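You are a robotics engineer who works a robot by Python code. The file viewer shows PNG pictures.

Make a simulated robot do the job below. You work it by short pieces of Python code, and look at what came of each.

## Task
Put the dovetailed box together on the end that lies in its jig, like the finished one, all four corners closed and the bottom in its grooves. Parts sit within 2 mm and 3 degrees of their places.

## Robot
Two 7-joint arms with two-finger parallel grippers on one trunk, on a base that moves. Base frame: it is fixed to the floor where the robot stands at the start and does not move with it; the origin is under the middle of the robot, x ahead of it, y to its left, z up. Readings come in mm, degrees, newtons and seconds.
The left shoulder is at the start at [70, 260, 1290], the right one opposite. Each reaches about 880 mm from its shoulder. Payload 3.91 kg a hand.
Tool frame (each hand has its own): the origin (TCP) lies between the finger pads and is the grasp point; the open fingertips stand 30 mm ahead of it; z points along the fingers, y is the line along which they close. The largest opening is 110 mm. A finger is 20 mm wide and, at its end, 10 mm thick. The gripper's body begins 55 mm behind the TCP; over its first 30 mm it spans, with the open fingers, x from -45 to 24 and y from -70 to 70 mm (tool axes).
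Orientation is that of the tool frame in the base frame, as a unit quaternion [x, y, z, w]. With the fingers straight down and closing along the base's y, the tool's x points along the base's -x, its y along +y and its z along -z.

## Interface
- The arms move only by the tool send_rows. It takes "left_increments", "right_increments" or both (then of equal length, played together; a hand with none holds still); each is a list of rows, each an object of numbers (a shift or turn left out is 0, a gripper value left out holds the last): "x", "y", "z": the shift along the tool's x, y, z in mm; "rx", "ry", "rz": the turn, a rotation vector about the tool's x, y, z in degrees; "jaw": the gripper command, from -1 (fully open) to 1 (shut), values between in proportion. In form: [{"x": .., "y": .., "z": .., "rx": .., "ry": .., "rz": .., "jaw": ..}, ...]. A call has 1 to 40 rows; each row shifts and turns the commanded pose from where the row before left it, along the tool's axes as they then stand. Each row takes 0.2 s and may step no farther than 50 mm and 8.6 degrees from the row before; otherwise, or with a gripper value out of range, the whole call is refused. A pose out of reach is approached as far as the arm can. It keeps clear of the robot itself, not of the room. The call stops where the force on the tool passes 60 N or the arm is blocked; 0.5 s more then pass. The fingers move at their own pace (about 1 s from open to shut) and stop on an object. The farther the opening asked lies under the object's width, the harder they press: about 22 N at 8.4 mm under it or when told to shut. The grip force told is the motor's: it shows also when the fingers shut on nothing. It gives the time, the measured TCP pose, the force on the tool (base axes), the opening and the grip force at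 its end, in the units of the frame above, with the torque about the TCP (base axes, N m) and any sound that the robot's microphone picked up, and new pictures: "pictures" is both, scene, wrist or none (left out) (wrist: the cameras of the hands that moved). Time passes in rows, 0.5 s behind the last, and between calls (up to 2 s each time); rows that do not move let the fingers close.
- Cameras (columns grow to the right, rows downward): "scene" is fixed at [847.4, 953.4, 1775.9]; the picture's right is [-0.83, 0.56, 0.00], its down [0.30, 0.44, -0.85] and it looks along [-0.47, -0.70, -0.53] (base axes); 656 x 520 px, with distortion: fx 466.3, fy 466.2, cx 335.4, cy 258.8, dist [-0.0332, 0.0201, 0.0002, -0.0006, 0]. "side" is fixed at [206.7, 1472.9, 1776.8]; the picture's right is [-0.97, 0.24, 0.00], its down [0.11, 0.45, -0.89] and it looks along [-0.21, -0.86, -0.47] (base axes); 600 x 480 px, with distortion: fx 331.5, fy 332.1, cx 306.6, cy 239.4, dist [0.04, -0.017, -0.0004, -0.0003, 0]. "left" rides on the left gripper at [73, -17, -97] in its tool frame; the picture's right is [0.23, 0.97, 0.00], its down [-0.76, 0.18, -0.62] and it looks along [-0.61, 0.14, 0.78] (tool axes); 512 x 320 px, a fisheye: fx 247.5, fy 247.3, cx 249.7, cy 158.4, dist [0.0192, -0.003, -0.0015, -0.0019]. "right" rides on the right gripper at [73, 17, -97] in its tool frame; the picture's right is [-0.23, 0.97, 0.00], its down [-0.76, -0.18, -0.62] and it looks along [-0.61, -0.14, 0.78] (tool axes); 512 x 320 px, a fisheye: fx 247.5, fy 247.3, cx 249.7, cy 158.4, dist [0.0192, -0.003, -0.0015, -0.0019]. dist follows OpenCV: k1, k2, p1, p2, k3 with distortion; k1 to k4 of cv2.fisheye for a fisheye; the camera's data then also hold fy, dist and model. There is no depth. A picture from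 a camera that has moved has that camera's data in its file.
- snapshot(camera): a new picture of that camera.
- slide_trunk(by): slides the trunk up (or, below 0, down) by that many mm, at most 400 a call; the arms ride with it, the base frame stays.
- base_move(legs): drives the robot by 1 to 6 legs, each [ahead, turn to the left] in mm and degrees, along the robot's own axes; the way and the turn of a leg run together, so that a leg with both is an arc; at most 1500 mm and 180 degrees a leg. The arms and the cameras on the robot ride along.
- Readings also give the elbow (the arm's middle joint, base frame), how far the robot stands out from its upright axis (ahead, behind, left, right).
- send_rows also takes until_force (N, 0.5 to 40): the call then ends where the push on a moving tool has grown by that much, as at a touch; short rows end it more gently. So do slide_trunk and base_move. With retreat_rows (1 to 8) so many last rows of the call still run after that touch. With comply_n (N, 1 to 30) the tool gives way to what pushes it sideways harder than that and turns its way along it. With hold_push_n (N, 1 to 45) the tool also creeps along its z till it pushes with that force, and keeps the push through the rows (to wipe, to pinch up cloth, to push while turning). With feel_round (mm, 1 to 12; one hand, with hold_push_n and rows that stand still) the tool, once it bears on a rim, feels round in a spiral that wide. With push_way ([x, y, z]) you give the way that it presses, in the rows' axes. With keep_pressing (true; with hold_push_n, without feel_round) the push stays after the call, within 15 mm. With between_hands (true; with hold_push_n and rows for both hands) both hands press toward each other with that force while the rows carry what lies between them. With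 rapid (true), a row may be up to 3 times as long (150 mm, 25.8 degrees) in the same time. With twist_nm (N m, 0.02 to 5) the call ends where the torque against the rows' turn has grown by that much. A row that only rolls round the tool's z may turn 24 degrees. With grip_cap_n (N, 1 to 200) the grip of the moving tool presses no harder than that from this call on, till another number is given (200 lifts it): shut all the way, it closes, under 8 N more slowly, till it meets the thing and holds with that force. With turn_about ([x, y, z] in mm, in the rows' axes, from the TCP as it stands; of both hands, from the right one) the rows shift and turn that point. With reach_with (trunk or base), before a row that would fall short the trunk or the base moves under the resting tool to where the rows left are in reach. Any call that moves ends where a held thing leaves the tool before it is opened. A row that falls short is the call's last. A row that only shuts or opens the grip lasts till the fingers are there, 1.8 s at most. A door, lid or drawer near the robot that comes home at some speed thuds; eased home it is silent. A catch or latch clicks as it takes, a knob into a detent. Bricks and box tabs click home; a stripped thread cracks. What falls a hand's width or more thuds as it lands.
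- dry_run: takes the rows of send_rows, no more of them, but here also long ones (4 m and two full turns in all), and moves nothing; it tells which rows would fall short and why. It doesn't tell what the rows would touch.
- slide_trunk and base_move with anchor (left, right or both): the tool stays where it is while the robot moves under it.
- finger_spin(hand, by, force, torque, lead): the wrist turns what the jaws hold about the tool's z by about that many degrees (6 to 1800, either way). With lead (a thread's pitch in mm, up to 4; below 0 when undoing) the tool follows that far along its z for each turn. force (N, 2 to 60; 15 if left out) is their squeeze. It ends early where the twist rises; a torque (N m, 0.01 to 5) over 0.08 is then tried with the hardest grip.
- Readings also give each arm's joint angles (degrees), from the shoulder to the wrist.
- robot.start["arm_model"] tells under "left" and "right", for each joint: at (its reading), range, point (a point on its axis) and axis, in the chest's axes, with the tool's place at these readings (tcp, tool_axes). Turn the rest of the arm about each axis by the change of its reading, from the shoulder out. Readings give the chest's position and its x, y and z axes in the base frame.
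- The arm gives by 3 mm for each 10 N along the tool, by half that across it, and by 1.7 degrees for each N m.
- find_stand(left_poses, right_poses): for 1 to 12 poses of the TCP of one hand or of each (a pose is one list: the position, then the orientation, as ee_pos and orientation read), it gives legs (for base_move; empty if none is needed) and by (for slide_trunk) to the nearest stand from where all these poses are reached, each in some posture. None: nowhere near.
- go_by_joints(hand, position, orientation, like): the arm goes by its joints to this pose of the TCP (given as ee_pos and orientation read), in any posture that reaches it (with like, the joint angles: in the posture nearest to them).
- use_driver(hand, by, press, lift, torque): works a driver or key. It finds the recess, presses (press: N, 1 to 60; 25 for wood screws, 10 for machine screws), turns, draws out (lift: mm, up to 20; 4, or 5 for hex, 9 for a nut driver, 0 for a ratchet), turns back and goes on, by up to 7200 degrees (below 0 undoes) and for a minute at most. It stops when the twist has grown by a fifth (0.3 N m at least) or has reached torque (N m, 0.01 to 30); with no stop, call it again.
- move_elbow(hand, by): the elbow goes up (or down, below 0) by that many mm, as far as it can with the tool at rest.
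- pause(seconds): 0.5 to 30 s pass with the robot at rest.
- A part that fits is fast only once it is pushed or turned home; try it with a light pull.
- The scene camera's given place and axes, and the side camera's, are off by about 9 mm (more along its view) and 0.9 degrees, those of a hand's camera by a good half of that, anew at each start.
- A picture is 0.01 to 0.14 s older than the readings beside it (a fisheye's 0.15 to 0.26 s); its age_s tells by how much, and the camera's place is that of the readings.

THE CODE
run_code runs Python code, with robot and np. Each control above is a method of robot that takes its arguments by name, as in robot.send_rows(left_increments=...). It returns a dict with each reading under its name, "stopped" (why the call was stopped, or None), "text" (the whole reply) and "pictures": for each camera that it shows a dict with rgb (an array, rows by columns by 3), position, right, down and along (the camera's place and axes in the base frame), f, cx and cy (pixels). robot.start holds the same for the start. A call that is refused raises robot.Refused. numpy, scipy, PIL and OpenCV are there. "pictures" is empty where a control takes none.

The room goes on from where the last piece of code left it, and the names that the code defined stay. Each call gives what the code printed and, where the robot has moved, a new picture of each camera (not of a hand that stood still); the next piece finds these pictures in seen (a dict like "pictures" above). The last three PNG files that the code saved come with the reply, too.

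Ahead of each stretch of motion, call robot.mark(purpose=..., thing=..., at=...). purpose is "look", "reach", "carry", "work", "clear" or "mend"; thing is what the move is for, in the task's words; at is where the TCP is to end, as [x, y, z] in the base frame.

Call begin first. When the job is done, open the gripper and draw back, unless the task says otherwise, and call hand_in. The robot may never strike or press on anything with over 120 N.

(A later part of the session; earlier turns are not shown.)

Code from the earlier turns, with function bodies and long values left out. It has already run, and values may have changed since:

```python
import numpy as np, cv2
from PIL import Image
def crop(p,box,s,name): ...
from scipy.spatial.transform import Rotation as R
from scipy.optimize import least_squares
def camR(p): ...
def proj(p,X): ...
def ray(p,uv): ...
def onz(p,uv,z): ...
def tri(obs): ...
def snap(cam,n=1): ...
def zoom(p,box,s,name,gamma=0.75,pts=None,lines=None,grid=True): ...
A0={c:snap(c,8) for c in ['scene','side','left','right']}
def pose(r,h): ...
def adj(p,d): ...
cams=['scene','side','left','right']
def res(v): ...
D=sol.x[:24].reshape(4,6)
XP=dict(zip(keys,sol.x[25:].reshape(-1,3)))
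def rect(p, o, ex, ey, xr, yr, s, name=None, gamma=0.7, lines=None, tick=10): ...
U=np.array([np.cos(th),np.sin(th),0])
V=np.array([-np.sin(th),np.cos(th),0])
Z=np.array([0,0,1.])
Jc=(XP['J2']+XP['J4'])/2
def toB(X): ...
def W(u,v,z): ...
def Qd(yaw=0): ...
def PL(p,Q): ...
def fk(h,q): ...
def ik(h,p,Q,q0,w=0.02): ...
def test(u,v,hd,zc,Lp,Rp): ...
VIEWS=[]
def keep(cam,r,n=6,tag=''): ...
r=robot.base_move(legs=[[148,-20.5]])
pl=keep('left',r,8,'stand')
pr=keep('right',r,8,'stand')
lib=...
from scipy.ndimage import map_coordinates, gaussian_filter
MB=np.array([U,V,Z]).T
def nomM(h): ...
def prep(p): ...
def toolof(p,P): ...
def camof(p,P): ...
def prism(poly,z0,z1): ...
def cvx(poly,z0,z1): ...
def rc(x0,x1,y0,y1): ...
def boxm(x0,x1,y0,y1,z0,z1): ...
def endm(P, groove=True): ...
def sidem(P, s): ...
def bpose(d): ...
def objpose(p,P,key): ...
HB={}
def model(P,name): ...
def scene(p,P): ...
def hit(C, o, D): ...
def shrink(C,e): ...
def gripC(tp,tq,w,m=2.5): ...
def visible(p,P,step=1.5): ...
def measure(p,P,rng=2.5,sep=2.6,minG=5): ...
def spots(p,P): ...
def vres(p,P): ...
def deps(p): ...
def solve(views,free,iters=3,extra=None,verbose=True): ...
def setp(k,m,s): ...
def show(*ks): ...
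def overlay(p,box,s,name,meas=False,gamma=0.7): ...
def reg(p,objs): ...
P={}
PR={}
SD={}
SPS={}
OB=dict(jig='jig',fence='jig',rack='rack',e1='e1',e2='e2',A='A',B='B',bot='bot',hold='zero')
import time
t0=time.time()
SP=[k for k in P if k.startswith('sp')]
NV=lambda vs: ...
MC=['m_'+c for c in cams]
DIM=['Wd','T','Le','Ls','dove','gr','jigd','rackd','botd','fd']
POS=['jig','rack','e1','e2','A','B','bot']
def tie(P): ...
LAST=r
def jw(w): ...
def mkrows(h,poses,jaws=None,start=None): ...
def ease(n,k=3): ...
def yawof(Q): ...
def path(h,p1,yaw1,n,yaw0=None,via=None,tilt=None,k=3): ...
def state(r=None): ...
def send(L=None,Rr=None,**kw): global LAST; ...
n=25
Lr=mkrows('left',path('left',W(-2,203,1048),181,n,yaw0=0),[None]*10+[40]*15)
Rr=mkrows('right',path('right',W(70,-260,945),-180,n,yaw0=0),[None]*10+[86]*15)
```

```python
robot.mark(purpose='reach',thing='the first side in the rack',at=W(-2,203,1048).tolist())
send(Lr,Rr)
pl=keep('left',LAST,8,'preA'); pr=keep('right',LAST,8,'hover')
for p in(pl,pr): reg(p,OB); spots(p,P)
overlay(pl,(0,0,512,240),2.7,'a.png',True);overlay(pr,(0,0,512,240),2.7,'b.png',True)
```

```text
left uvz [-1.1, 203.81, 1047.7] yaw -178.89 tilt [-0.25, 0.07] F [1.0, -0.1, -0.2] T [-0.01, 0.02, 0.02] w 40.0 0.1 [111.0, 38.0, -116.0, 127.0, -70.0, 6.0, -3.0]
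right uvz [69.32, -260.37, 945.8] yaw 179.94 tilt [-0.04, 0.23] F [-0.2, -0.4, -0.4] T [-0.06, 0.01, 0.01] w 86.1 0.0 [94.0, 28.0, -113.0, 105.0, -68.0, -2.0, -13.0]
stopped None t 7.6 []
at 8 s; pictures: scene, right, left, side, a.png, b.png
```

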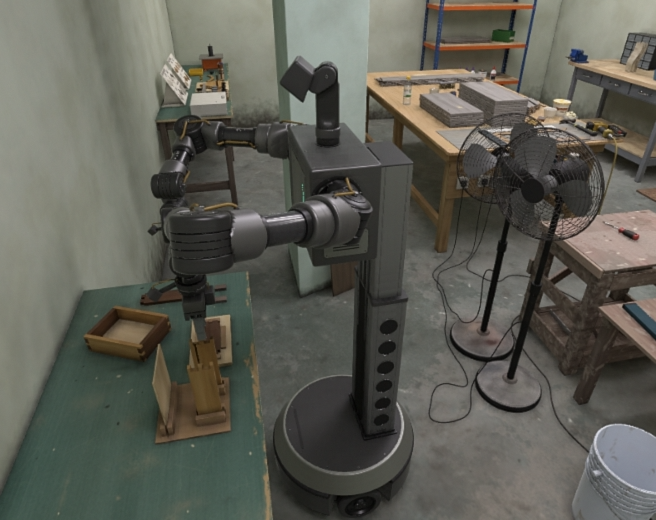

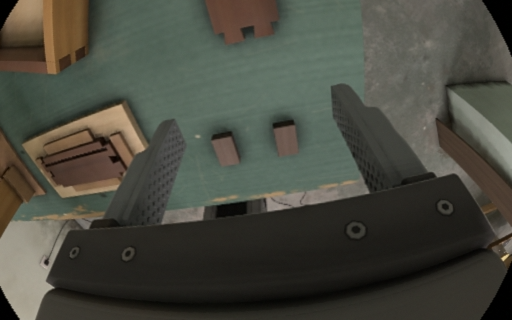

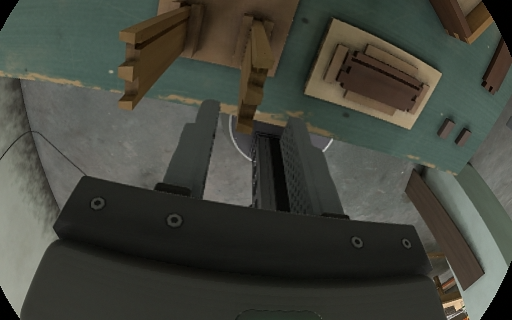

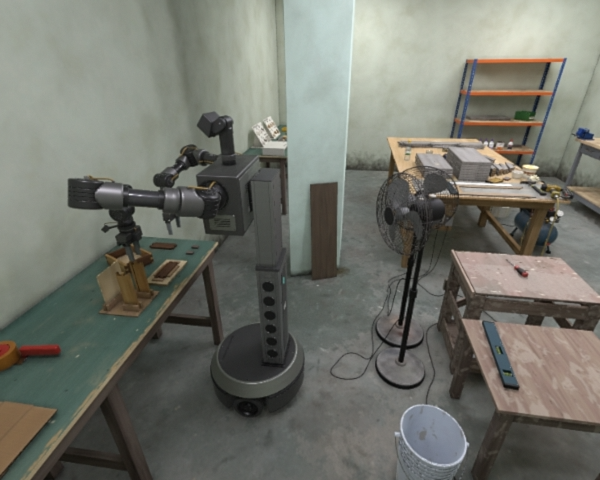

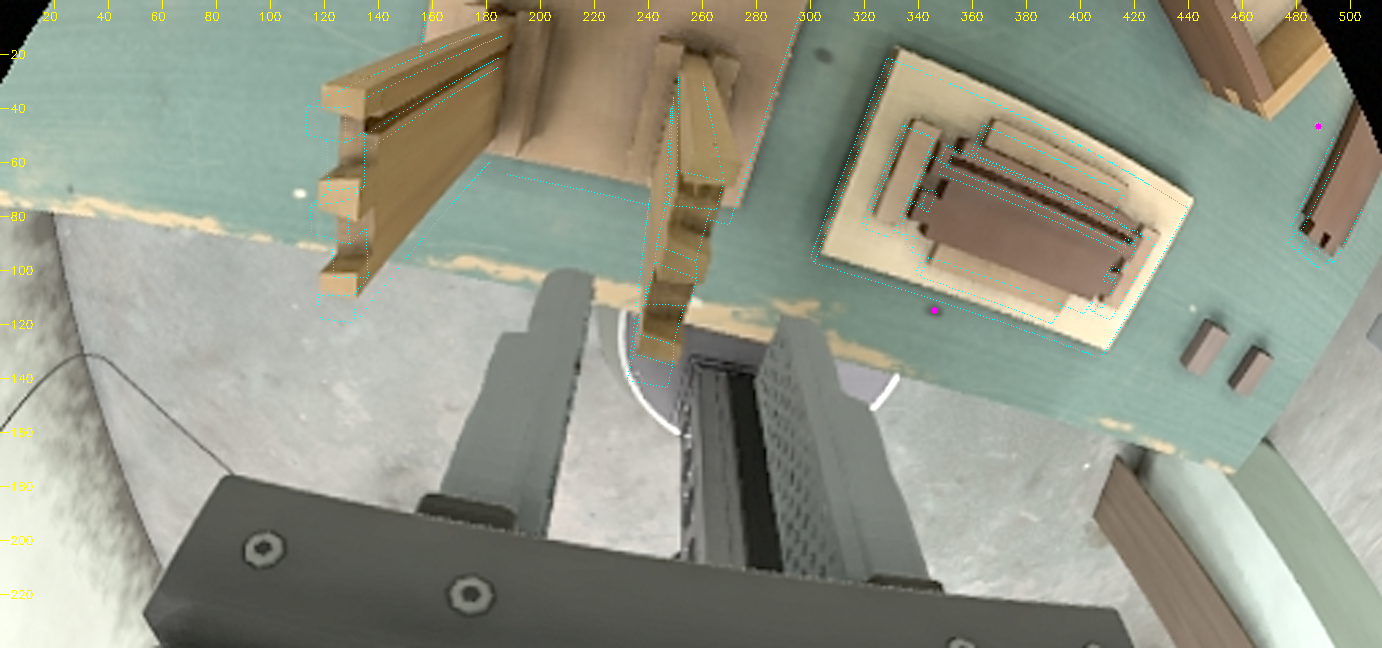

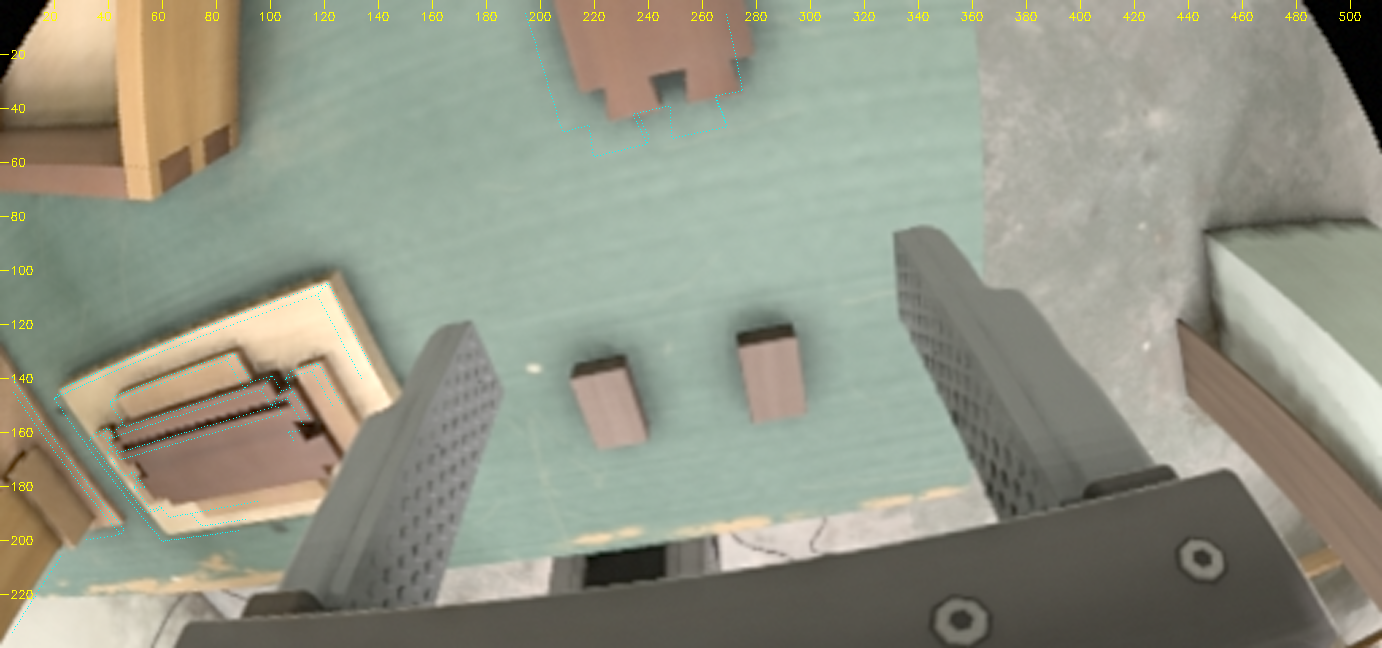

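```python
pl=keep('left',LAST,24,'preA');VIEWS.pop(); VIEWS[6]['rgbf']=pl['rgbf'];VIEWS[6]['g']=pl['rgbf'];pl=VIEWS[6]
zoom(pl,(105,0,295,145),7,'a.png');zoom(pl,(295,10,455,140),8,'b.png');zoom(pr,(195,0,295,55),12,'c.png')
```

```text
at 8 s; pictures: a.png, b.png, c.png
```

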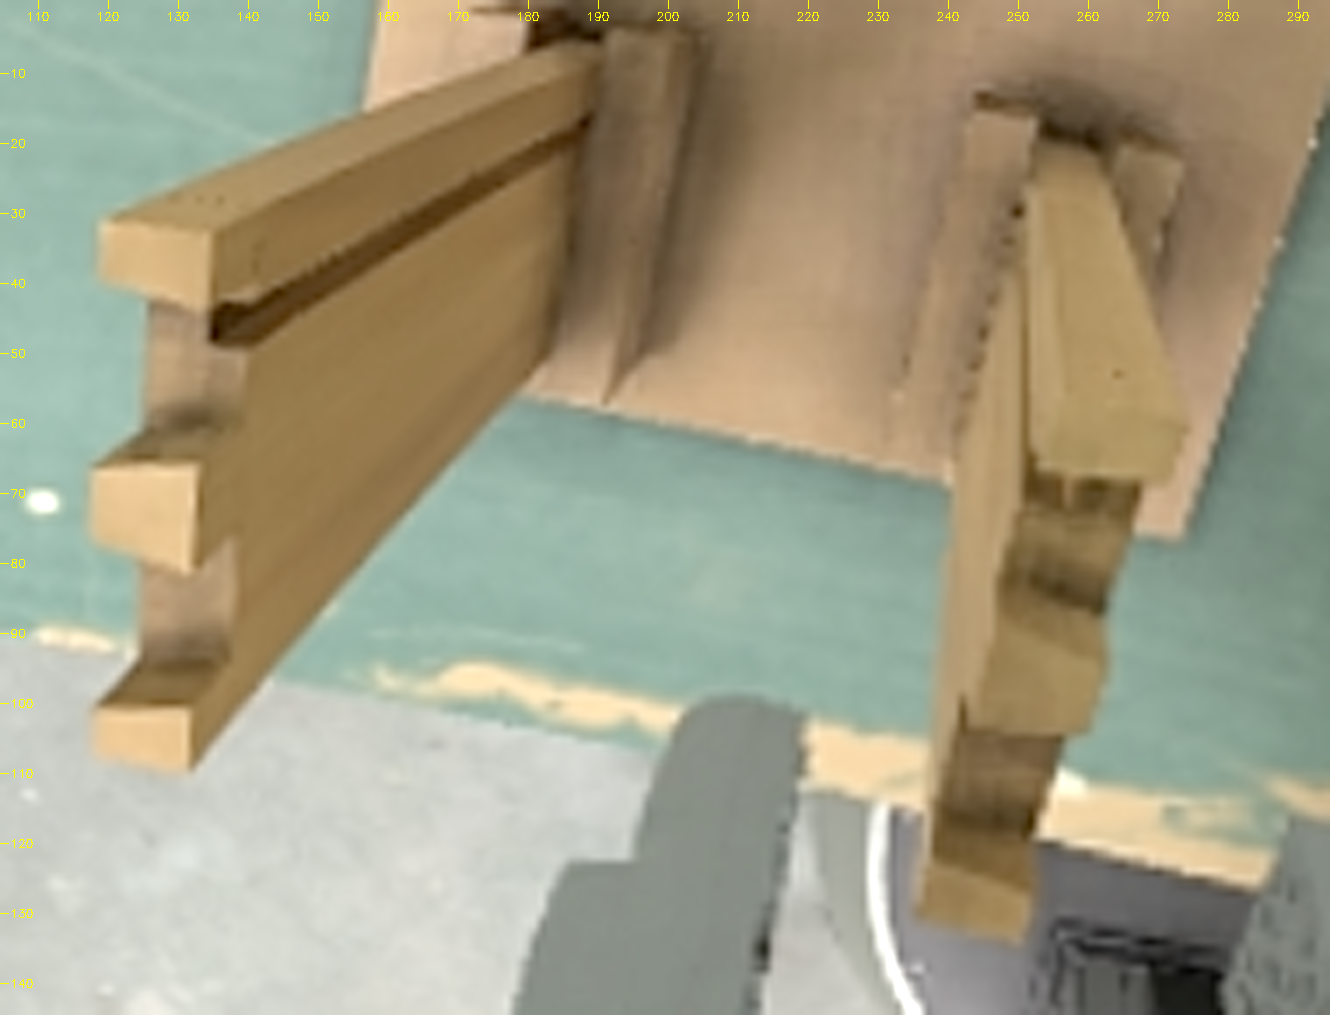

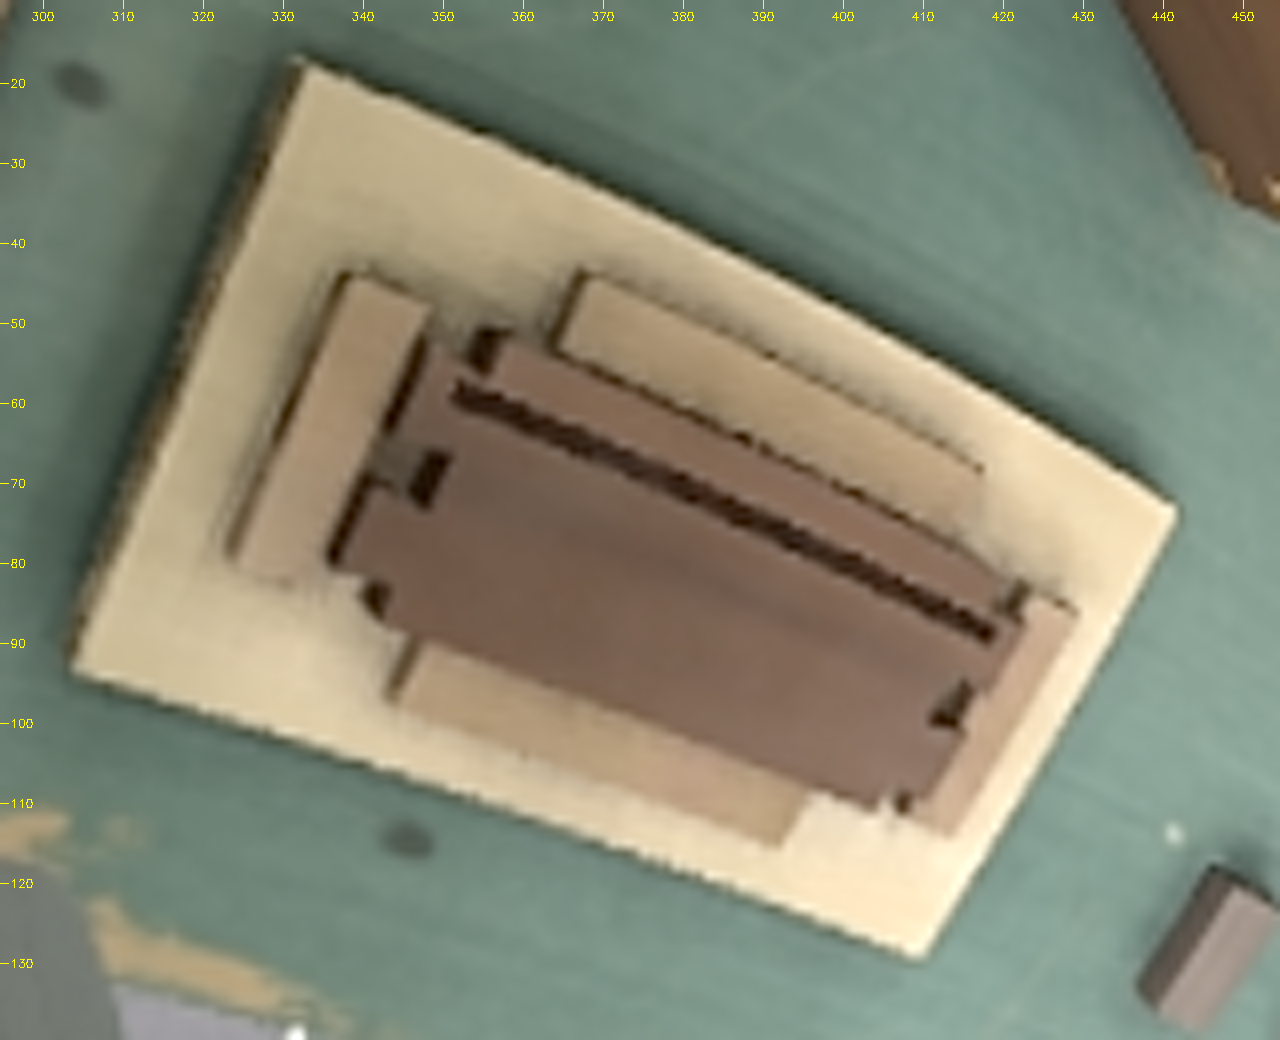

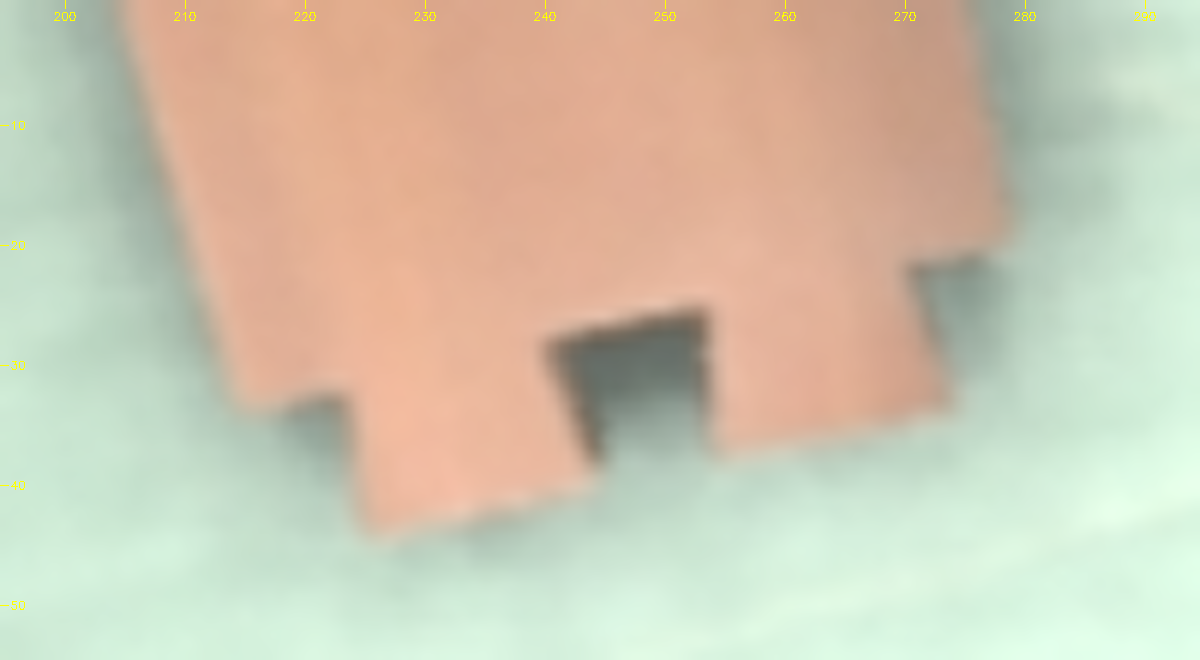

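```python
def env(P):
    ci,co,hi,ho=P['dove'];T=P['T'][0]
    return dict(w=P['Wd'][0]/2,T=T,t=T/2,L=P['Ls'][0],l=P['Le'][0]/2,ci=ci,co=co,hi=hi,ho=ho,c=P['cl'][0],a=P['jigd'][0],b=P['jigd'][1],ra=P['rackd'][0],rb=P['rackd'][1],bt=P['botd'][0]/2,bw=P['botd'][1]/2,bh=P['botd'][2],g0=P['gr'][0],g1=P['gr'][1],gd=P['gr'][2],ge=P['gr'][3])
_v0=vres;_d0=deps
def vres(p,P):
    out=[_v0(p,P)]
    if p.get('PT'):
        e=env(P);q=camof(p,P);X=[];oc={}
        for name,ex,uv in p['PT']:
            if name=='sp': X.append(W(*P[ex],P['zt'][0])); continue
            if name not in oc: oc[name]=objpose(p,P,p['objs'][name])
            t,M=oc[name]; X.append(t+M@np.array(eval(ex,{},e),float))
        out.append(((proj(q,X)-np.array([u for _,_,u in p['PT']]))/p.get('sig',0.5)).ravel())
    return np.concatenate(out)
def deps(p):
    d=_d0(p)
    for name,ex,uv in p.get('PT',[]):
        d|={ex} if name=='sp' else {p['objs'][name],'Wd','T','Le','Ls','dove','jigd','rackd','botd','cl','gr'}
    return d
pl['PT']=[('B','w,t,L',(118.8,31.3)),('B','w,-t,L',(134.8,32.7)),('B','hi+c,-t,L',(134.5,43.8)),('B','ho+c,t,L',(118.7,39.2)),('B','co-c,t,L',(117.5,66.3)),('B','ci-c,-t,L',(133,65.8)),('B','c-ci,-t,L',(132.3,81.3)),('B','c-co,t,L',(117.5,76.3)),('B','-ho-c,t,L',(117.8,101)),('B','-hi-c,-t,L',(131.8,100.3)),('B','-w,-t,L',(131.8,110)),('B','-w,t,L',(118,107.5)),
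('A','-w,t,L',(235.3,130.8)),('A','-w,-t,L',(250.3,134.3)),('A','c-ci,t,L',(243.5,104.2)),('A','c-co,-t,L',(260,104.3)),('A','hi+c,t,L',(253,67.7)),('A','ho+c,-t,L',(271.6,68)),('A','w,-t,L',(274,60.5)),
('jig','a,b,0',(333.3,18)),('jig','a,-b,0',(442,73.3)),('jig','-a,-b,0',(409.8,129.6)),('jig','-a,b,0',(304.3,93.2)),('rack','-ra,-rb,0',(273.5,76.3)),
('sp','sps5',(304.7,20.2)),('sp','sps1',(345.6,114.6)),('sp','sps2',(441.4,113.7)),('sp','sps6',(110.6,71.3)),
('e1','-w,T-l,T',(404.3,111)),('e1','-ho,l,T',(337.5,81.3)),('e1','-w,l-T,T',(343,87.8))]
pr['PT']=[('e2',e,u) for e,u in[('w,l-T,T',(214.3,34.3)),('hi,l-T,T',(223.7,32.2)),('ho,l,T',(225,44.8)),('co,l,T',(245.2,39.7)),('ci,l-T,T',(240,28)),('-ci,l-T,T',(253.7,25)),('-co,l,T',(253.7,38)),('-ho,l,T',(274.3,33.6)),('-hi,l-T,T',(269.8,21.7)),('-w,l-T,T',(279.3,19.7))]]+[('sp','sps2',(197.8,136.3)),('jig','a,-b,0',(121.5,103)),('jig','a,b,0',(22,145))]
VIEWS[3]['PT']=[('e2','ho,l,T',(253,127.8)),('e2','-ho,l,T',(229.3,132)),('e2','-ho,-l,T',(246.8,190)),('e2','ho,-l,T',(266.8,186.8)),('e1','-w,T-l,T',(352,49.3)),('e1','-ho,-l,T',(345.3,54.5))]
pl['S']=[];pr['S']=[]
for p in VIEWS: p['M']=[m for m in p.get('M',[]) if m[0] in('jig','A','B','rack')]
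ALL=MC+SP+['zt']+NV(VIEWS)+DIM+POS
print(solve(VIEWS,ALL,12,tie)); show(*MC,'zt',*DIM,*POS)
for rng in(2,1.5):
    for p in VIEWS: measure(p,P,rng); spots(p,P)
    print(solve(VIEWS,ALL,2,tie))
show(*MC,'zt',*DIM,*POS,*NV(VIEWS))
overlay(pl,(105,0,295,145),7,'a.png',True);overlay(pl,(295,10,455,140),8,'b.png',True);overlay(pr,(0,0,300,220),4.5,'c.png',True)
```

```text
[0.1 0.1 0.1 0.1 0.1 0.1 0.4 0.4 0. ]
m_scene [0.09, -1.24, -1.54, -0.49, 0.39, 0.18] +- [2.77, 2.87, 3.74, 0.11, 0.1, 0.23]
m_side [0.13, -0.24, 2.62, -0.25, 0.13, 0.11] +- [3.86, 3.85, 6.21, 0.16, 0.16, 0.31]
m_left [-0.43, 0.47, -0.11, -0.26, -0.25, -0.01] +- [0.45, 1.09, 1.38, 0.1, 0.08, 0.08]
m_right [0.42, 3.29, 11.93, -0.18, -0.68, -0.08] +- [0.79, 1.28, 1.36, 0.14, 0.11, 0.1]
zt [799.67] +- [1.55]
Wd [57.81] +- [0.25]
T [11.69] +- [0.11]
Le [147.76] +- [0.78]
Ls [188.64] +- [1.03]
dove [6.03, 3.89, 20.8, 22.84] +- [0.18, 0.17, 0.19, 0.19]
gr [14.11, 19.2, 5.0, 68.0] +- [0.6, 1.5, 1.5, 1.5]
jigd [59.6, 109.73, 11.38] +- [0.17, 0.22, 0.33]
rackd [88.69, 88.77, 6.1] +- [0.67, 0.63, 0.96]
botd [4.0, 135.0, 172.0] +- [1.0, 5.0, 5.0]
fd [6.0, 30.0, 46.0, 50.0, 76.0, 92.0, 29.0] +- [2.0, 2.0, 2.0, 2.0, 2.0, 2.0, 2.0]
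jig [5.54, -2.24, 811.05, 0.0, 0.0, -0.71] +- [0.39, 0.35, 1.55, 0.0, 0.0, 0.12]
rack [48.35, 246.8, 805.77, 0.0, 0.0, -0.48] +- [0.8, 0.73, 1.63, 0.0, 0.0, 0.41]
e1 [5.7, -2.63, 811.06, 0.0, 0.0, -0.64] +- [0.55, 0.55, 1.56, 0.0, 0.0, 0.35]
e2 [163.86, -263.31, 799.67, 0.0, 0.0, 89.51] +- [0.66, 0.64, 1.55, 0.0, 0.0, 0.31]
A [2.44, 201.5, 805.77, -0.38, 0.11, -0.62] +- [0.68, 0.7, 1.63, 0.21, 0.18, 0.27]
B [3.57, 290.93, 805.77, -0.61, 0.12, -0.49] +- [0.72, 0.8, 1.63, 0.26, 0.18, 0.29]
bot [104.0, 249.0, 805.77, 0.0, 0.0, 0.0] +- [5.0, 5.0, 1.63, 0.3, 1.0, 2.0]
[0.2 0.2 0.1 0.2 0.1 0.1 0.1 0.2 0.1]
[0.2 0.2 0.1 0.2 0.1 0.1 0.1 0.1 0.1]
m_scene [0.45, -0.64, -2.8, -0.48, 0.4, 0.29] +- [2.18, 2.38, 3.09, 0.09, 0.09, 0.12]
m_side [0.2, 0.24, 1.95, -0.28, 0.15, 0.24] +- [3.84, 3.62, 5.43, 0.13, 0.14, 0.25]
m_left [-0.64, 0.42, -0.24, -0.28, -0.17, -0.05] +- [0.39, 1.03, 1.28, 0.08, 0.07, 0.07]
m_right [0.25, 3.21, 11.98, -0.23, -0.6, -0.12] +- [0.53, 1.13, 1.27, 0.11, 0.08, 0.08]
zt [799.94] +- [1.51]
Wd [57.72] +- [0.14]
T [11.65] +- [0.05]
Le [149.61] +- [0.26]
Ls [188.91] +- [0.8]
dove [6.04, 4.05, 20.71, 22.87] +- [0.12, 0.11, 0.11, 0.13]
gr [14.15, 18.77, 5.0, 68.2] +- [0.14, 0.15, 1.5, 0.46]
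jigd [59.61, 109.65, 11.71] +- [0.12, 0.15, 0.18]
rackd [89.3, 89.24, 5.7] +- [0.43, 0.3, 0.71]
botd [3.92, 135.83, 172.01] +- [1.0, 4.13, 5.0]
fd [6.51, 30.0, 45.78, 49.81, 76.05, 91.72, 29.51] +- [0.18, 2.0, 0.22, 0.2, 0.23, 0.18, 0.27]
jig [5.56, -1.75, 811.66, 0.0, 0.0, -0.68] +- [0.3, 0.27, 1.5, 0.0, 0.0, 0.09]
rack [48.19, 247.02, 805.64, 0.0, 0.0, -0.53] +- [0.51, 0.46, 1.56, 0.0, 0.0, 0.21]
e1 [5.5, -1.89, 811.7, 0.0, 0.0, -0.68] +- [0.3, 0.28, 1.5, 0.0, 0.0, 0.11]
e2 [164.67, -263.42, 799.94, 0.0, 0.0, 89.35] +- [0.48, 0.49, 1.51, 0.0, 0.0, 0.19]
A [3.03, 202.62, 805.65, -0.03, -0.07, -0.67] +- [0.53, 0.44, 1.56, 0.1, 0.13, 0.16]
B [4.2, 292.35, 805.64, -0.14, -0.1, -0.74] +- [0.5, 0.53, 1.56, 0.12, 0.09, 0.15]
bot [108.08, 245.17, 805.64, -0.01, -0.02, -0.08] +- [1.4, 2.27, 1.56, 0.29, 0.54, 0.95]
n0 [-0.42, 0.55, 0.41, -0.01, 0.04, 0.01] +- [0.41, 0.4, 0.39, 0.06, 0.07, 0.06]
n1 [-0.47, 0.15, -0.0, 0.03, 0.07, 0.02] +- [0.39, 0.4, 0.4, 0.07, 0.07, 0.07]
n2 [0.08, -0.76, -0.62, -0.06, 0.02, -0.05] +- [0.4, 0.37, 0.33, 0.06, 0.07, 0.06]
n3 [0.57, 0.01, -0.34, -0.05, -0.05, -0.01] +- [0.4, 0.41, 0.38, 0.07, 0.07, 0.06]
n6 [-0.13, -0.08, 0.21, -0.04, 0.07, 0.04] +- [0.43, 0.44, 0.34, 0.07, 0.08, 0.06]
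n7 [0.09, 0.37, 0.31, 0.03, -0.01, -0.03] +- [0.43, 0.43, 0.39, 0.07, 0.08, 0.06]
at 8 s; pictures: a.png, b.png, c.png
```

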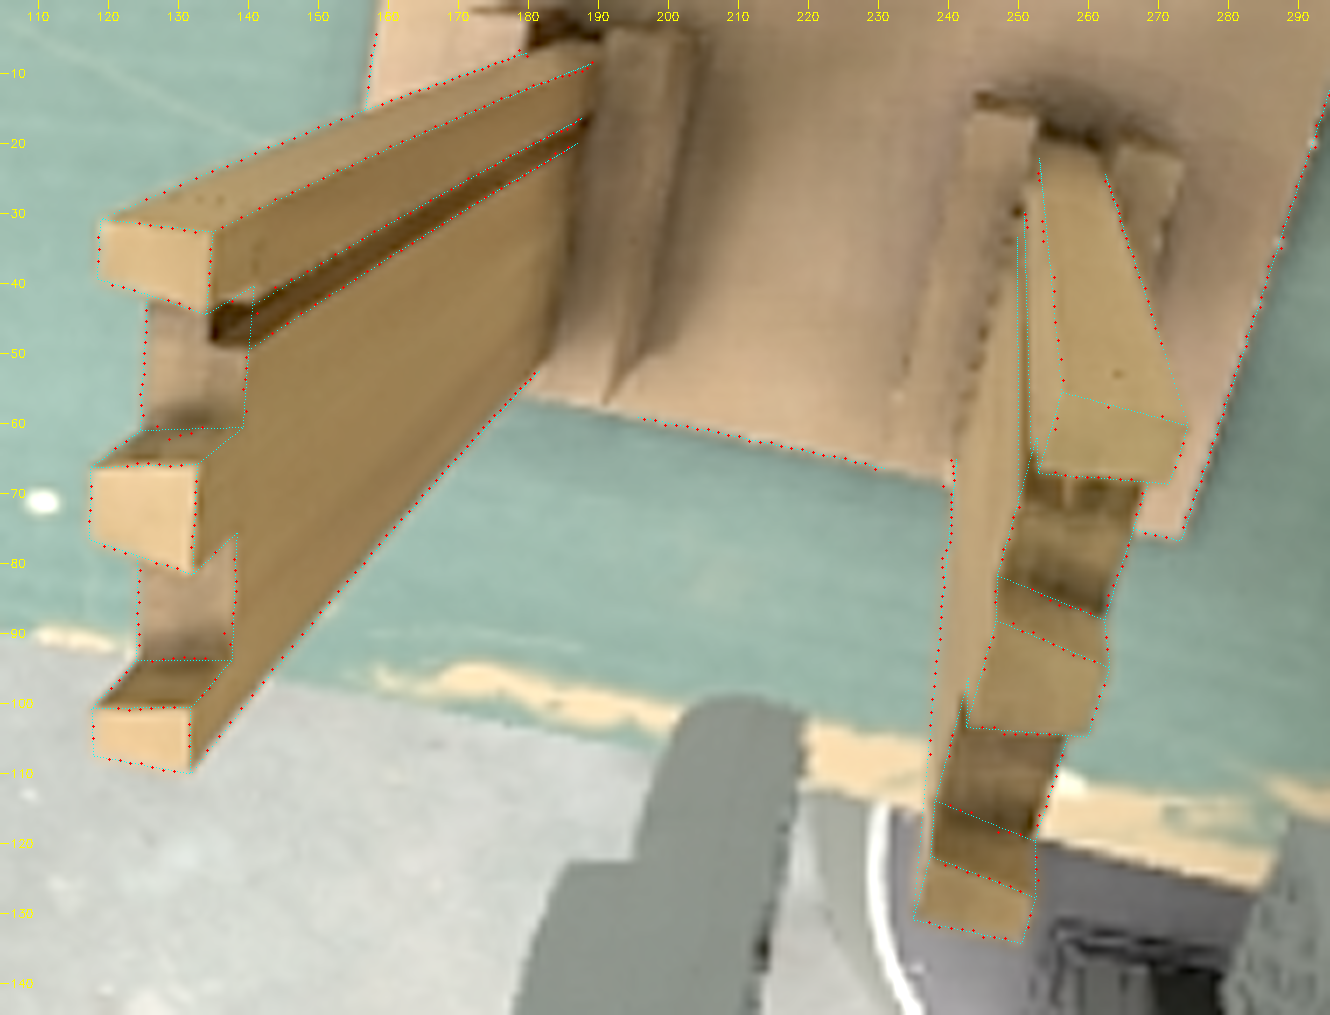

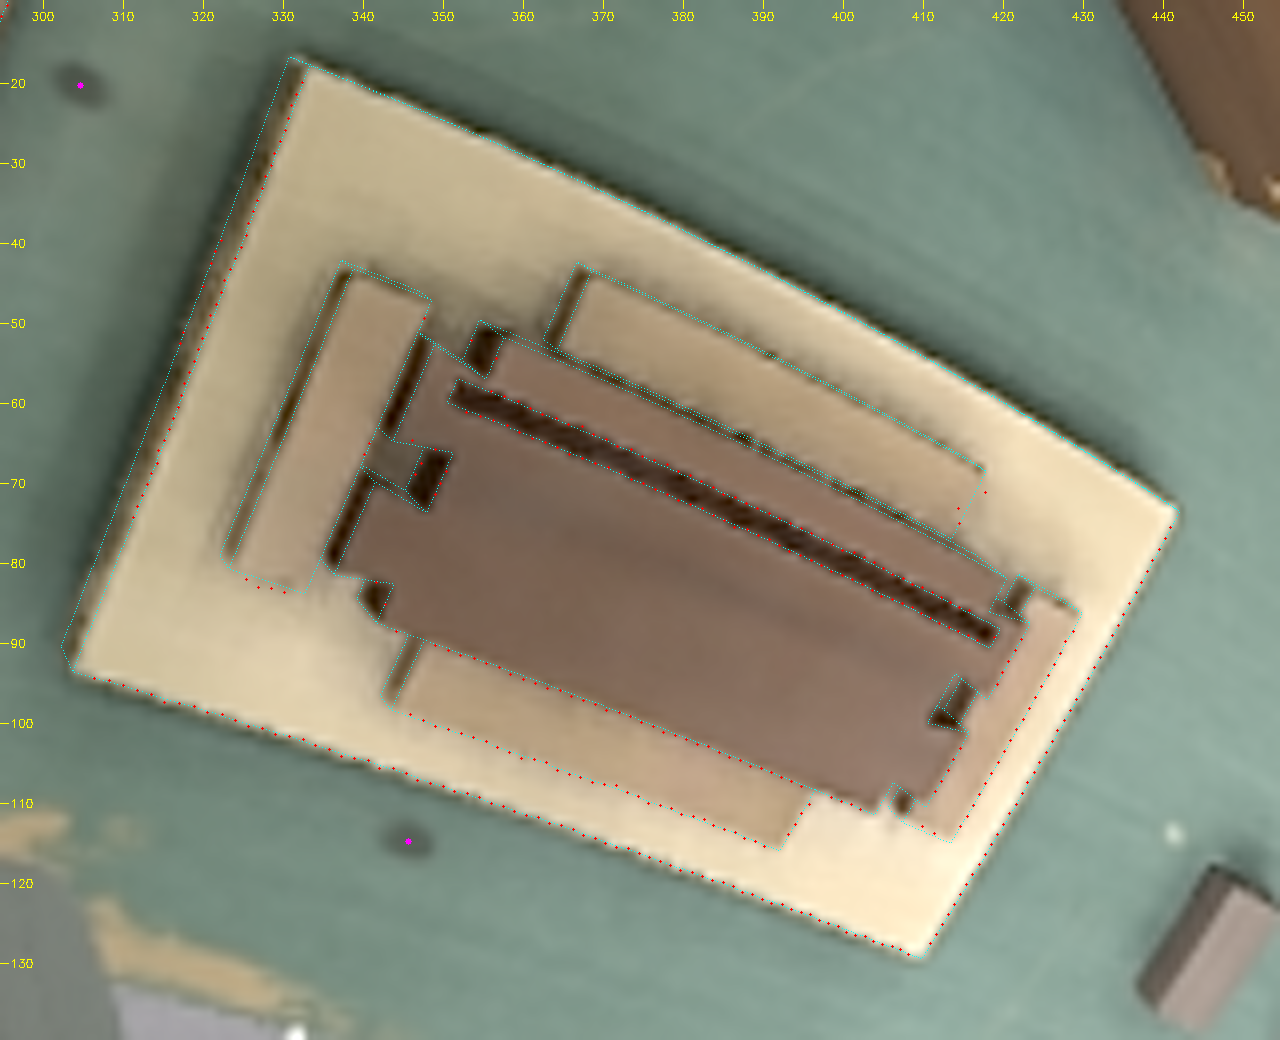

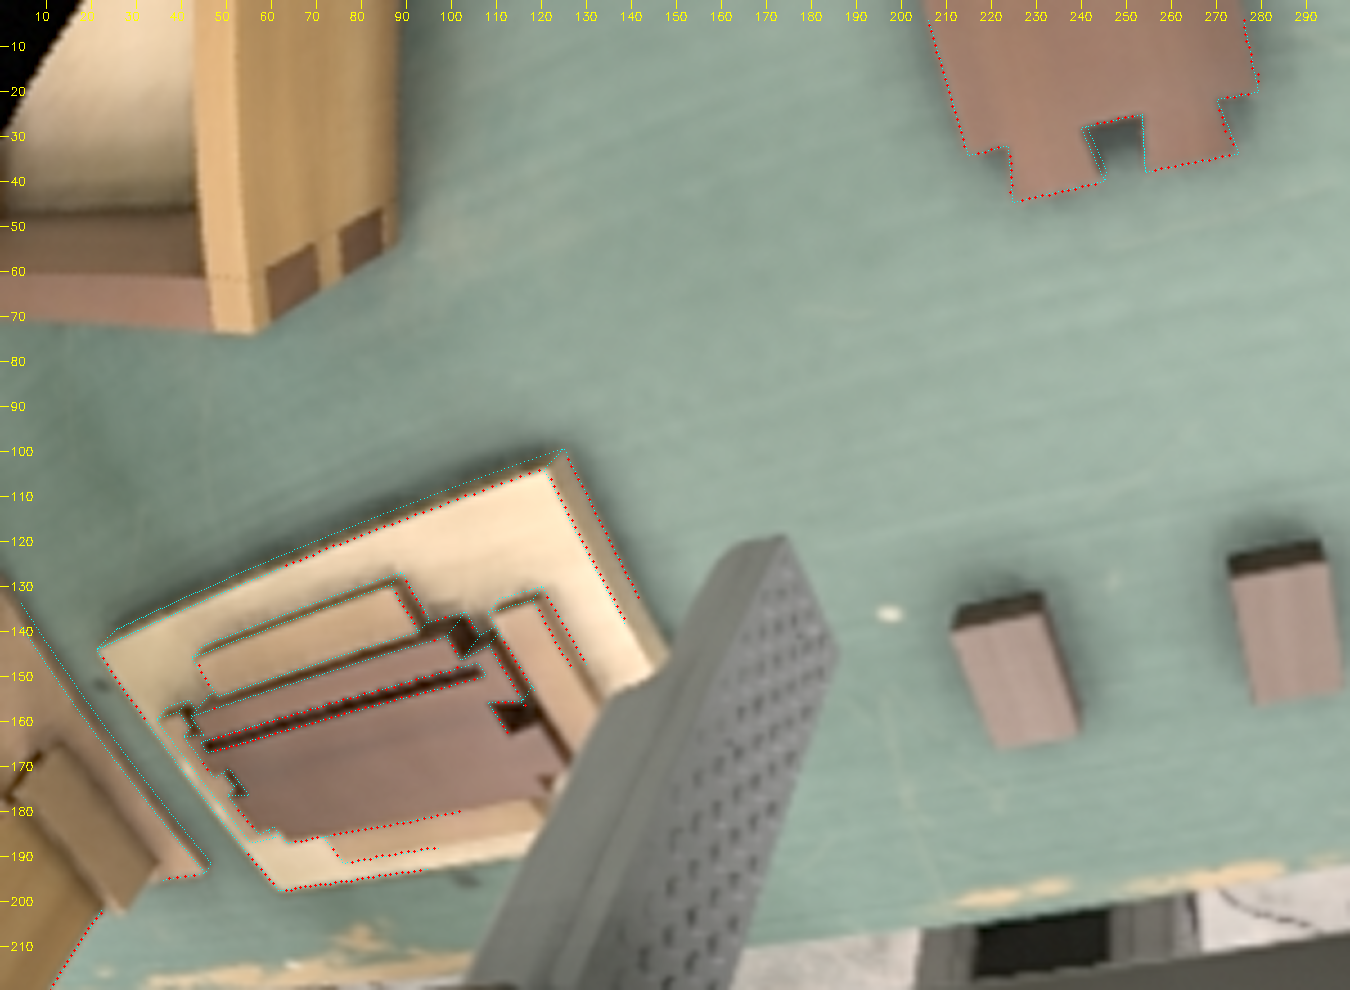

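```python
def setcur(p):
    tp,tq=toolof(p,P); h=p['cam']; LAST[h+'_ee_pos']=tp; LAST[h+'_orientation']=tq.as_quat()
setcur(pl); state()
tgt=W(3.0,202.6,947)
robot.mark(purpose='reach',thing='the first side',at=tgt.tolist())
ps=path('left',tgt,179.32,7,via=[W(3,202.6,1020)])
rows=mkrows('left',ps)+[{'jaw':1.0}]
send(rows)
pl=keep('left',LAST,8,'gripA'); reg(pl,OB)
overlay(pl,(100,0,460,240),3.8,'a.png')
```

```text
left uvz [-1.6, 202.99, 1048.95] yaw -178.94 tilt [-0.28, 0.14] F [1.0, -0.1, -0.2] T [-0.01, 0.02, 0.02] w 40.0 0.1 [111.0, 38.0, -116.0, 127.0, -70.0, 6.0, -3.0]
right uvz [69.32, -260.37, 945.8] yaw 179.94 tilt [-0.04, 0.23] F [-0.2, -0.4, -0.4] T [-0.06, 0.01, 0.01] w 86.1 0.0 [94.0, 28.0, -113.0, 105.0, -68.0, -2.0, -13.0]
stopped None t 7.6 []
left uvz [3.89, 202.88, 945.5] yaw 179.01 tilt [0.11, 0.02] F [-0.4, 0.2, -0.7] T [-0.08, 0.0, 0.02] w 11.3 21.8 [98.0, 36.0, -121.0, 120.0, -64.0, -7.0, -11.0]
right uvz [69.77, -260.41, 945.9] yaw -179.93 tilt [-0.04, 0.23] F [-0.8, 0.6, -1.4] T [0.01, -0.01, 0.01] w 86.1 0.1 [94.0, 28.0, -114.0, 105.0, -68.0, -2.0, -13.0]
stopped None t 10.3 []
at 10 s; pictures: scene, left, side, a.png
```

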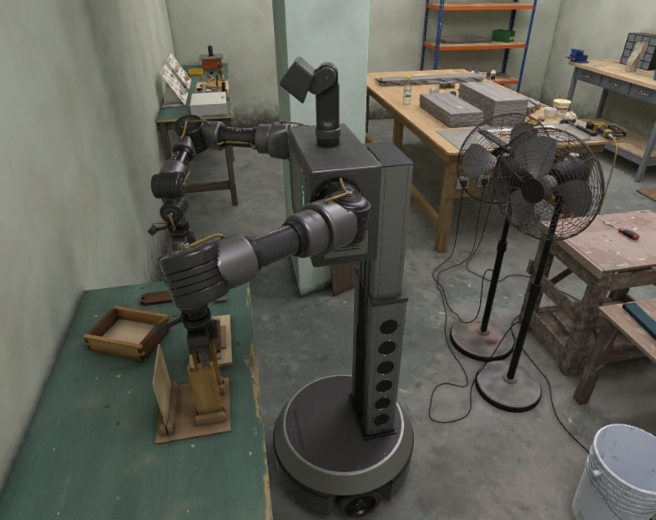

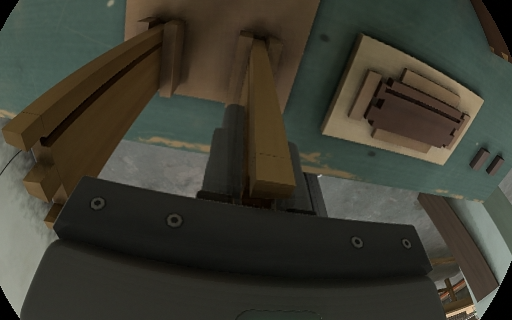

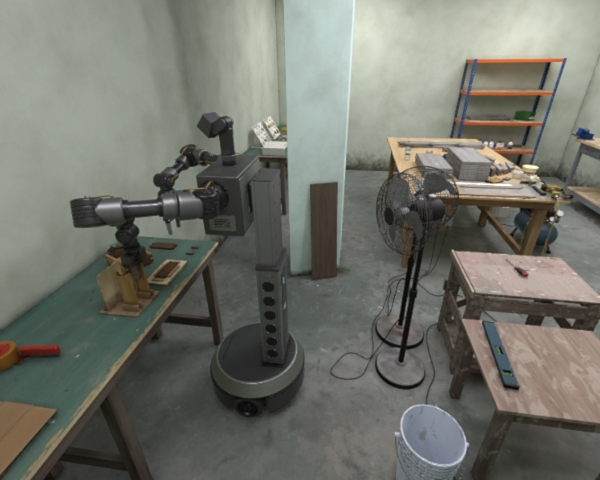

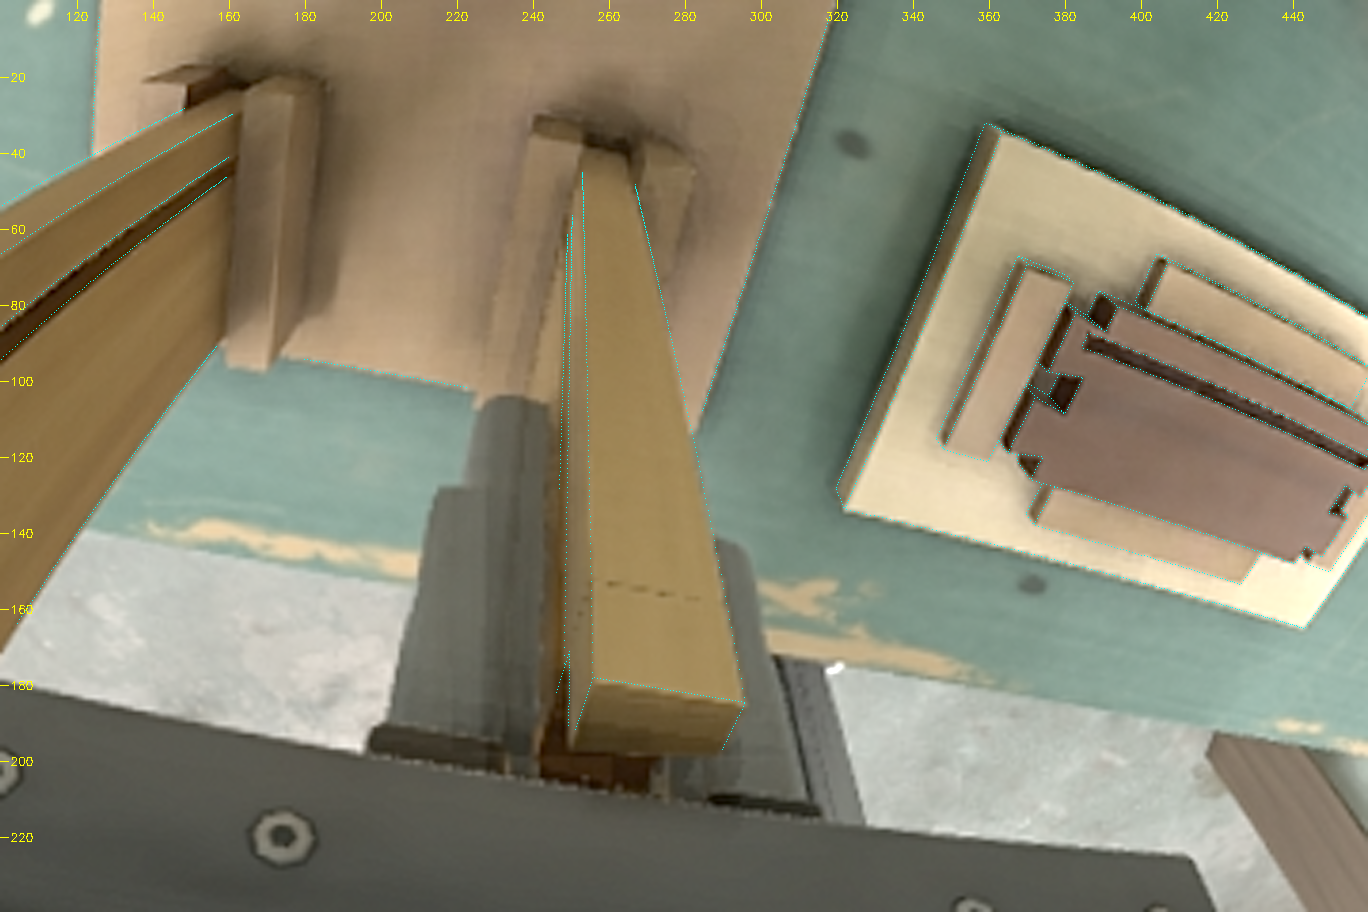

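```python
def tohand(p,key,hk,B,s=(1,1,1,.5,.5,.5)):
    tp,tq=toolof(p,P); t,M=bpose(P[key]); HB[hk]=np.array(B,float); Mq=tq.as_matrix()@HB[hk]
    setp(hk,np.r_[Mq.T@(t-tp),R.from_matrix(Mq.T@M).as_rotvec(degrees=True)],np.array(s)); show(hk)
def toolfor(hk,t,M):
    d=P[hk]; Mq=M@R.from_rotvec(np.radians(d[3:])).as_matrix().T
    return t-Mq@d[:3],R.from_matrix(Mq@HB[hk].T)
def inE(x,y,z,rot=(0,0,0)):
    t,M=bpose(P['e1']); return t+M@np.array([x,y,z]),M@R.from_rotvec(np.radians(rot)).as_matrix()
def yt(Q):
    y=yawof(Q); return y,MB.T@(Q*Qd(y).inv()).as_rotvec(degrees=True)
pl['skip']=['A']; measure(pl,P,1.5); spots(pl,P); print(solve([pl],NV([pl]))); show(*NV([pl]))
setcur(pl); state()
tohand(pl,'A','HlA',np.diag([1,-1,-1]))
P['HlA'][[1,3,5]]=0
tp,tq=toolfor('HlA',*inE(0,-69,19)); y,tl=yt(tq); print(toB(tp),y,tl)
p0=toB(pose(LAST,'left')[0])
robot.mark(purpose='carry',thing='the first side',at=tp.tolist())
ps=path('left',tp,y,16,via=[W(p0[0],p0[1],p0[2]+45),W(p0[0],p0[1],p0[2]+62),W(p0[0],p0[1]-60,p0[2]+62),W(toB(tp)[0],-60,p0[2]+55)],tilt=tl)
print(np.array([toB(a) for a,b in ps]))
send(mkrows('left',ps))
```

```text
[0.1]
n8 [0.49, 0.12, 0.14, 0.01, 0.02, -0.02] +- [0.05, 0.13, 0.08, 0.04, 0.03, 0.03]
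left uvz [4.09, 203.34, 946.22] yaw 179.03 tilt [0.16, 0.01] F [-0.4, 0.2, -0.7] T [-0.08, 0.0, 0.02] w 11.3 21.8 [98.0, 36.0, -121.0, 120.0, -64.0, -7.0, -11.0]
right uvz [69.77, -260.41, 945.9] yaw -179.93 tilt [-0.04, 0.23] F [-0.8, 0.6, -1.4] T [0.01, -0.01, 0.01] w 86.1 0.1 [94.0, 28.0, -114.0, 105.0, -68.0, -2.0, -13.0]
stopped None t 10.3 []
HlA [-1.02, -1.13, -140.57, -0.19, -0.08, 0.3] +- 0
[  5.9 -70.9 971.3] 179.32064577188925 [0.  0.1 0. ]
[[   4.1  203.3  952.8]
 [   4.1  203.3  965.9]
 [   4.1  203.3  985.5]
 [   4.1  194.5 1006.5]
 [   4.1  168.4 1008.2]
 [   4.2  142.2 1007.8]
 [   4.4  116.  1007.1]
 [   4.6   89.8 1006.3]
 [   4.8   63.6 1005.5]
 [   5.    37.4 1004.6]
 [   5.3   11.3 1002.9]
 [   5.5  -14.7  999.7]
 [   5.7  -40.2  993.7]
 [   5.8  -58.1  985.7]
 [   5.9  -67.8  977. ]
 [   5.9  -70.9  971.3]]
left uvz [6.35, -73.23, 970.9] yaw 179.60 tilt [-0.02, 0.11] F [-0.3, -1.0, -0.5] T [-0.01, -0.02, 0.01] w 11.2 21.9 [97.0, -5.0, -112.0, 99.0, -67.0, 4.0, 13.0]
right uvz [71.95, -259.66, 945.4] yaw -179.93 tilt [-0.04, 0.23] F [-0.4, -0.4, 0.2] T [0.01, -0.04, -0.02] w 86.1 0.1 [94.0, 28.0, -114.0, 105.0, -68.0, -2.0, -13.0]
stopped None t 13.9 []
at 14 s; pictures: scene, left, side
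```

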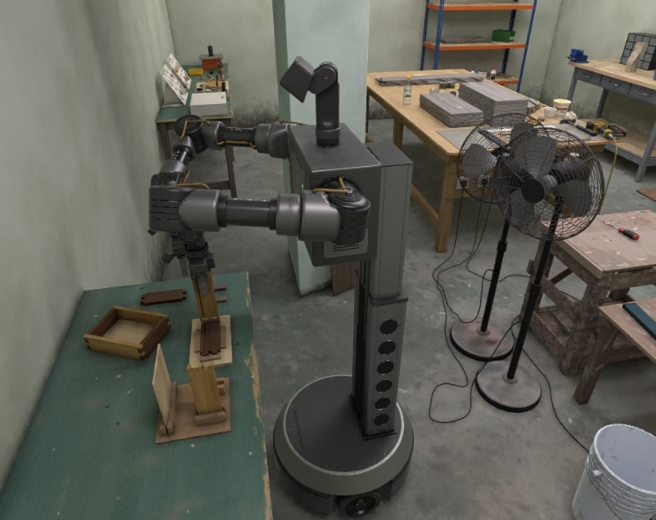

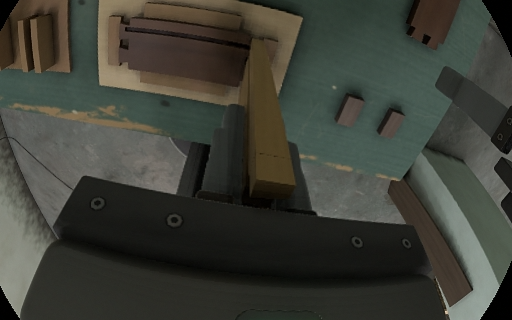

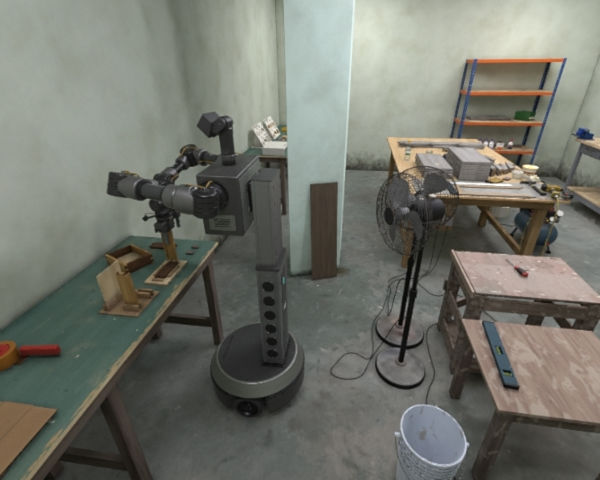

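```python
def both(objs,tag,n=12,holder='left'):
    a=keep('left',LAST,n,tag); b=keep('right',LAST,n,tag)
    for p in(a,b):
        reg(p,objs); k='n%d'%p['id']; PR[k]=(np.zeros(6),np.array([.8,.8,.8,.12,.12,.12]))
    a['other']=b; b['other']=a
    return a,b
def relE(p,key):
    t,M=objpose(p,P,key); te,Me=bpose(P['e1']); return np.r_[Me.T@(t-te),R.from_matrix(Me.T@M).as_rotvec(degrees=True)]
OB1=dict(OB,A='HlA')
pl,pr=both(OB1,'hovA')
for rng in(3,2,1.5):
    for p in(pl,pr): measure(p,P,rng); spots(p,P)
    print(solve([pl,pr],NV([pl,pr])+['HlA'],2))
show(*NV([pl,pr]),'HlA'); print(np.round(relE(pl,'HlA'),2).tolist())
overlay(pl,(95,0,310,120),6,'a.png',True);overlay(pl,(215,15,295,105),12,'b.png');overlay(pr,(10,90,160,240),7,'c.png',True)
```

```text
[0.3 0.3]
[0.2 0.1]
[0.1 0.1]
n9 [0.19, 0.68, 3.3, 0.1, -0.06, -0.04] +- [0.24, 0.22, 0.11, 0.05, 0.08, 0.04]
n10 [-1.02, 0.44, -0.34, 0.05, -0.01, -0.07] +- [0.22, 0.16, 0.35, 0.06, 0.09, 0.03]
HlA [-1.03, 0.06, -140.3, 0.06, -0.02, -0.07] +- [0.17, 0.13, 0.26, 0.06, 0.07, 0.26]
[0.16, -69.96, 22.7, 0.14, 0.01, 0.11]
at 14 s; pictures: a.png, b.png, c.png
```

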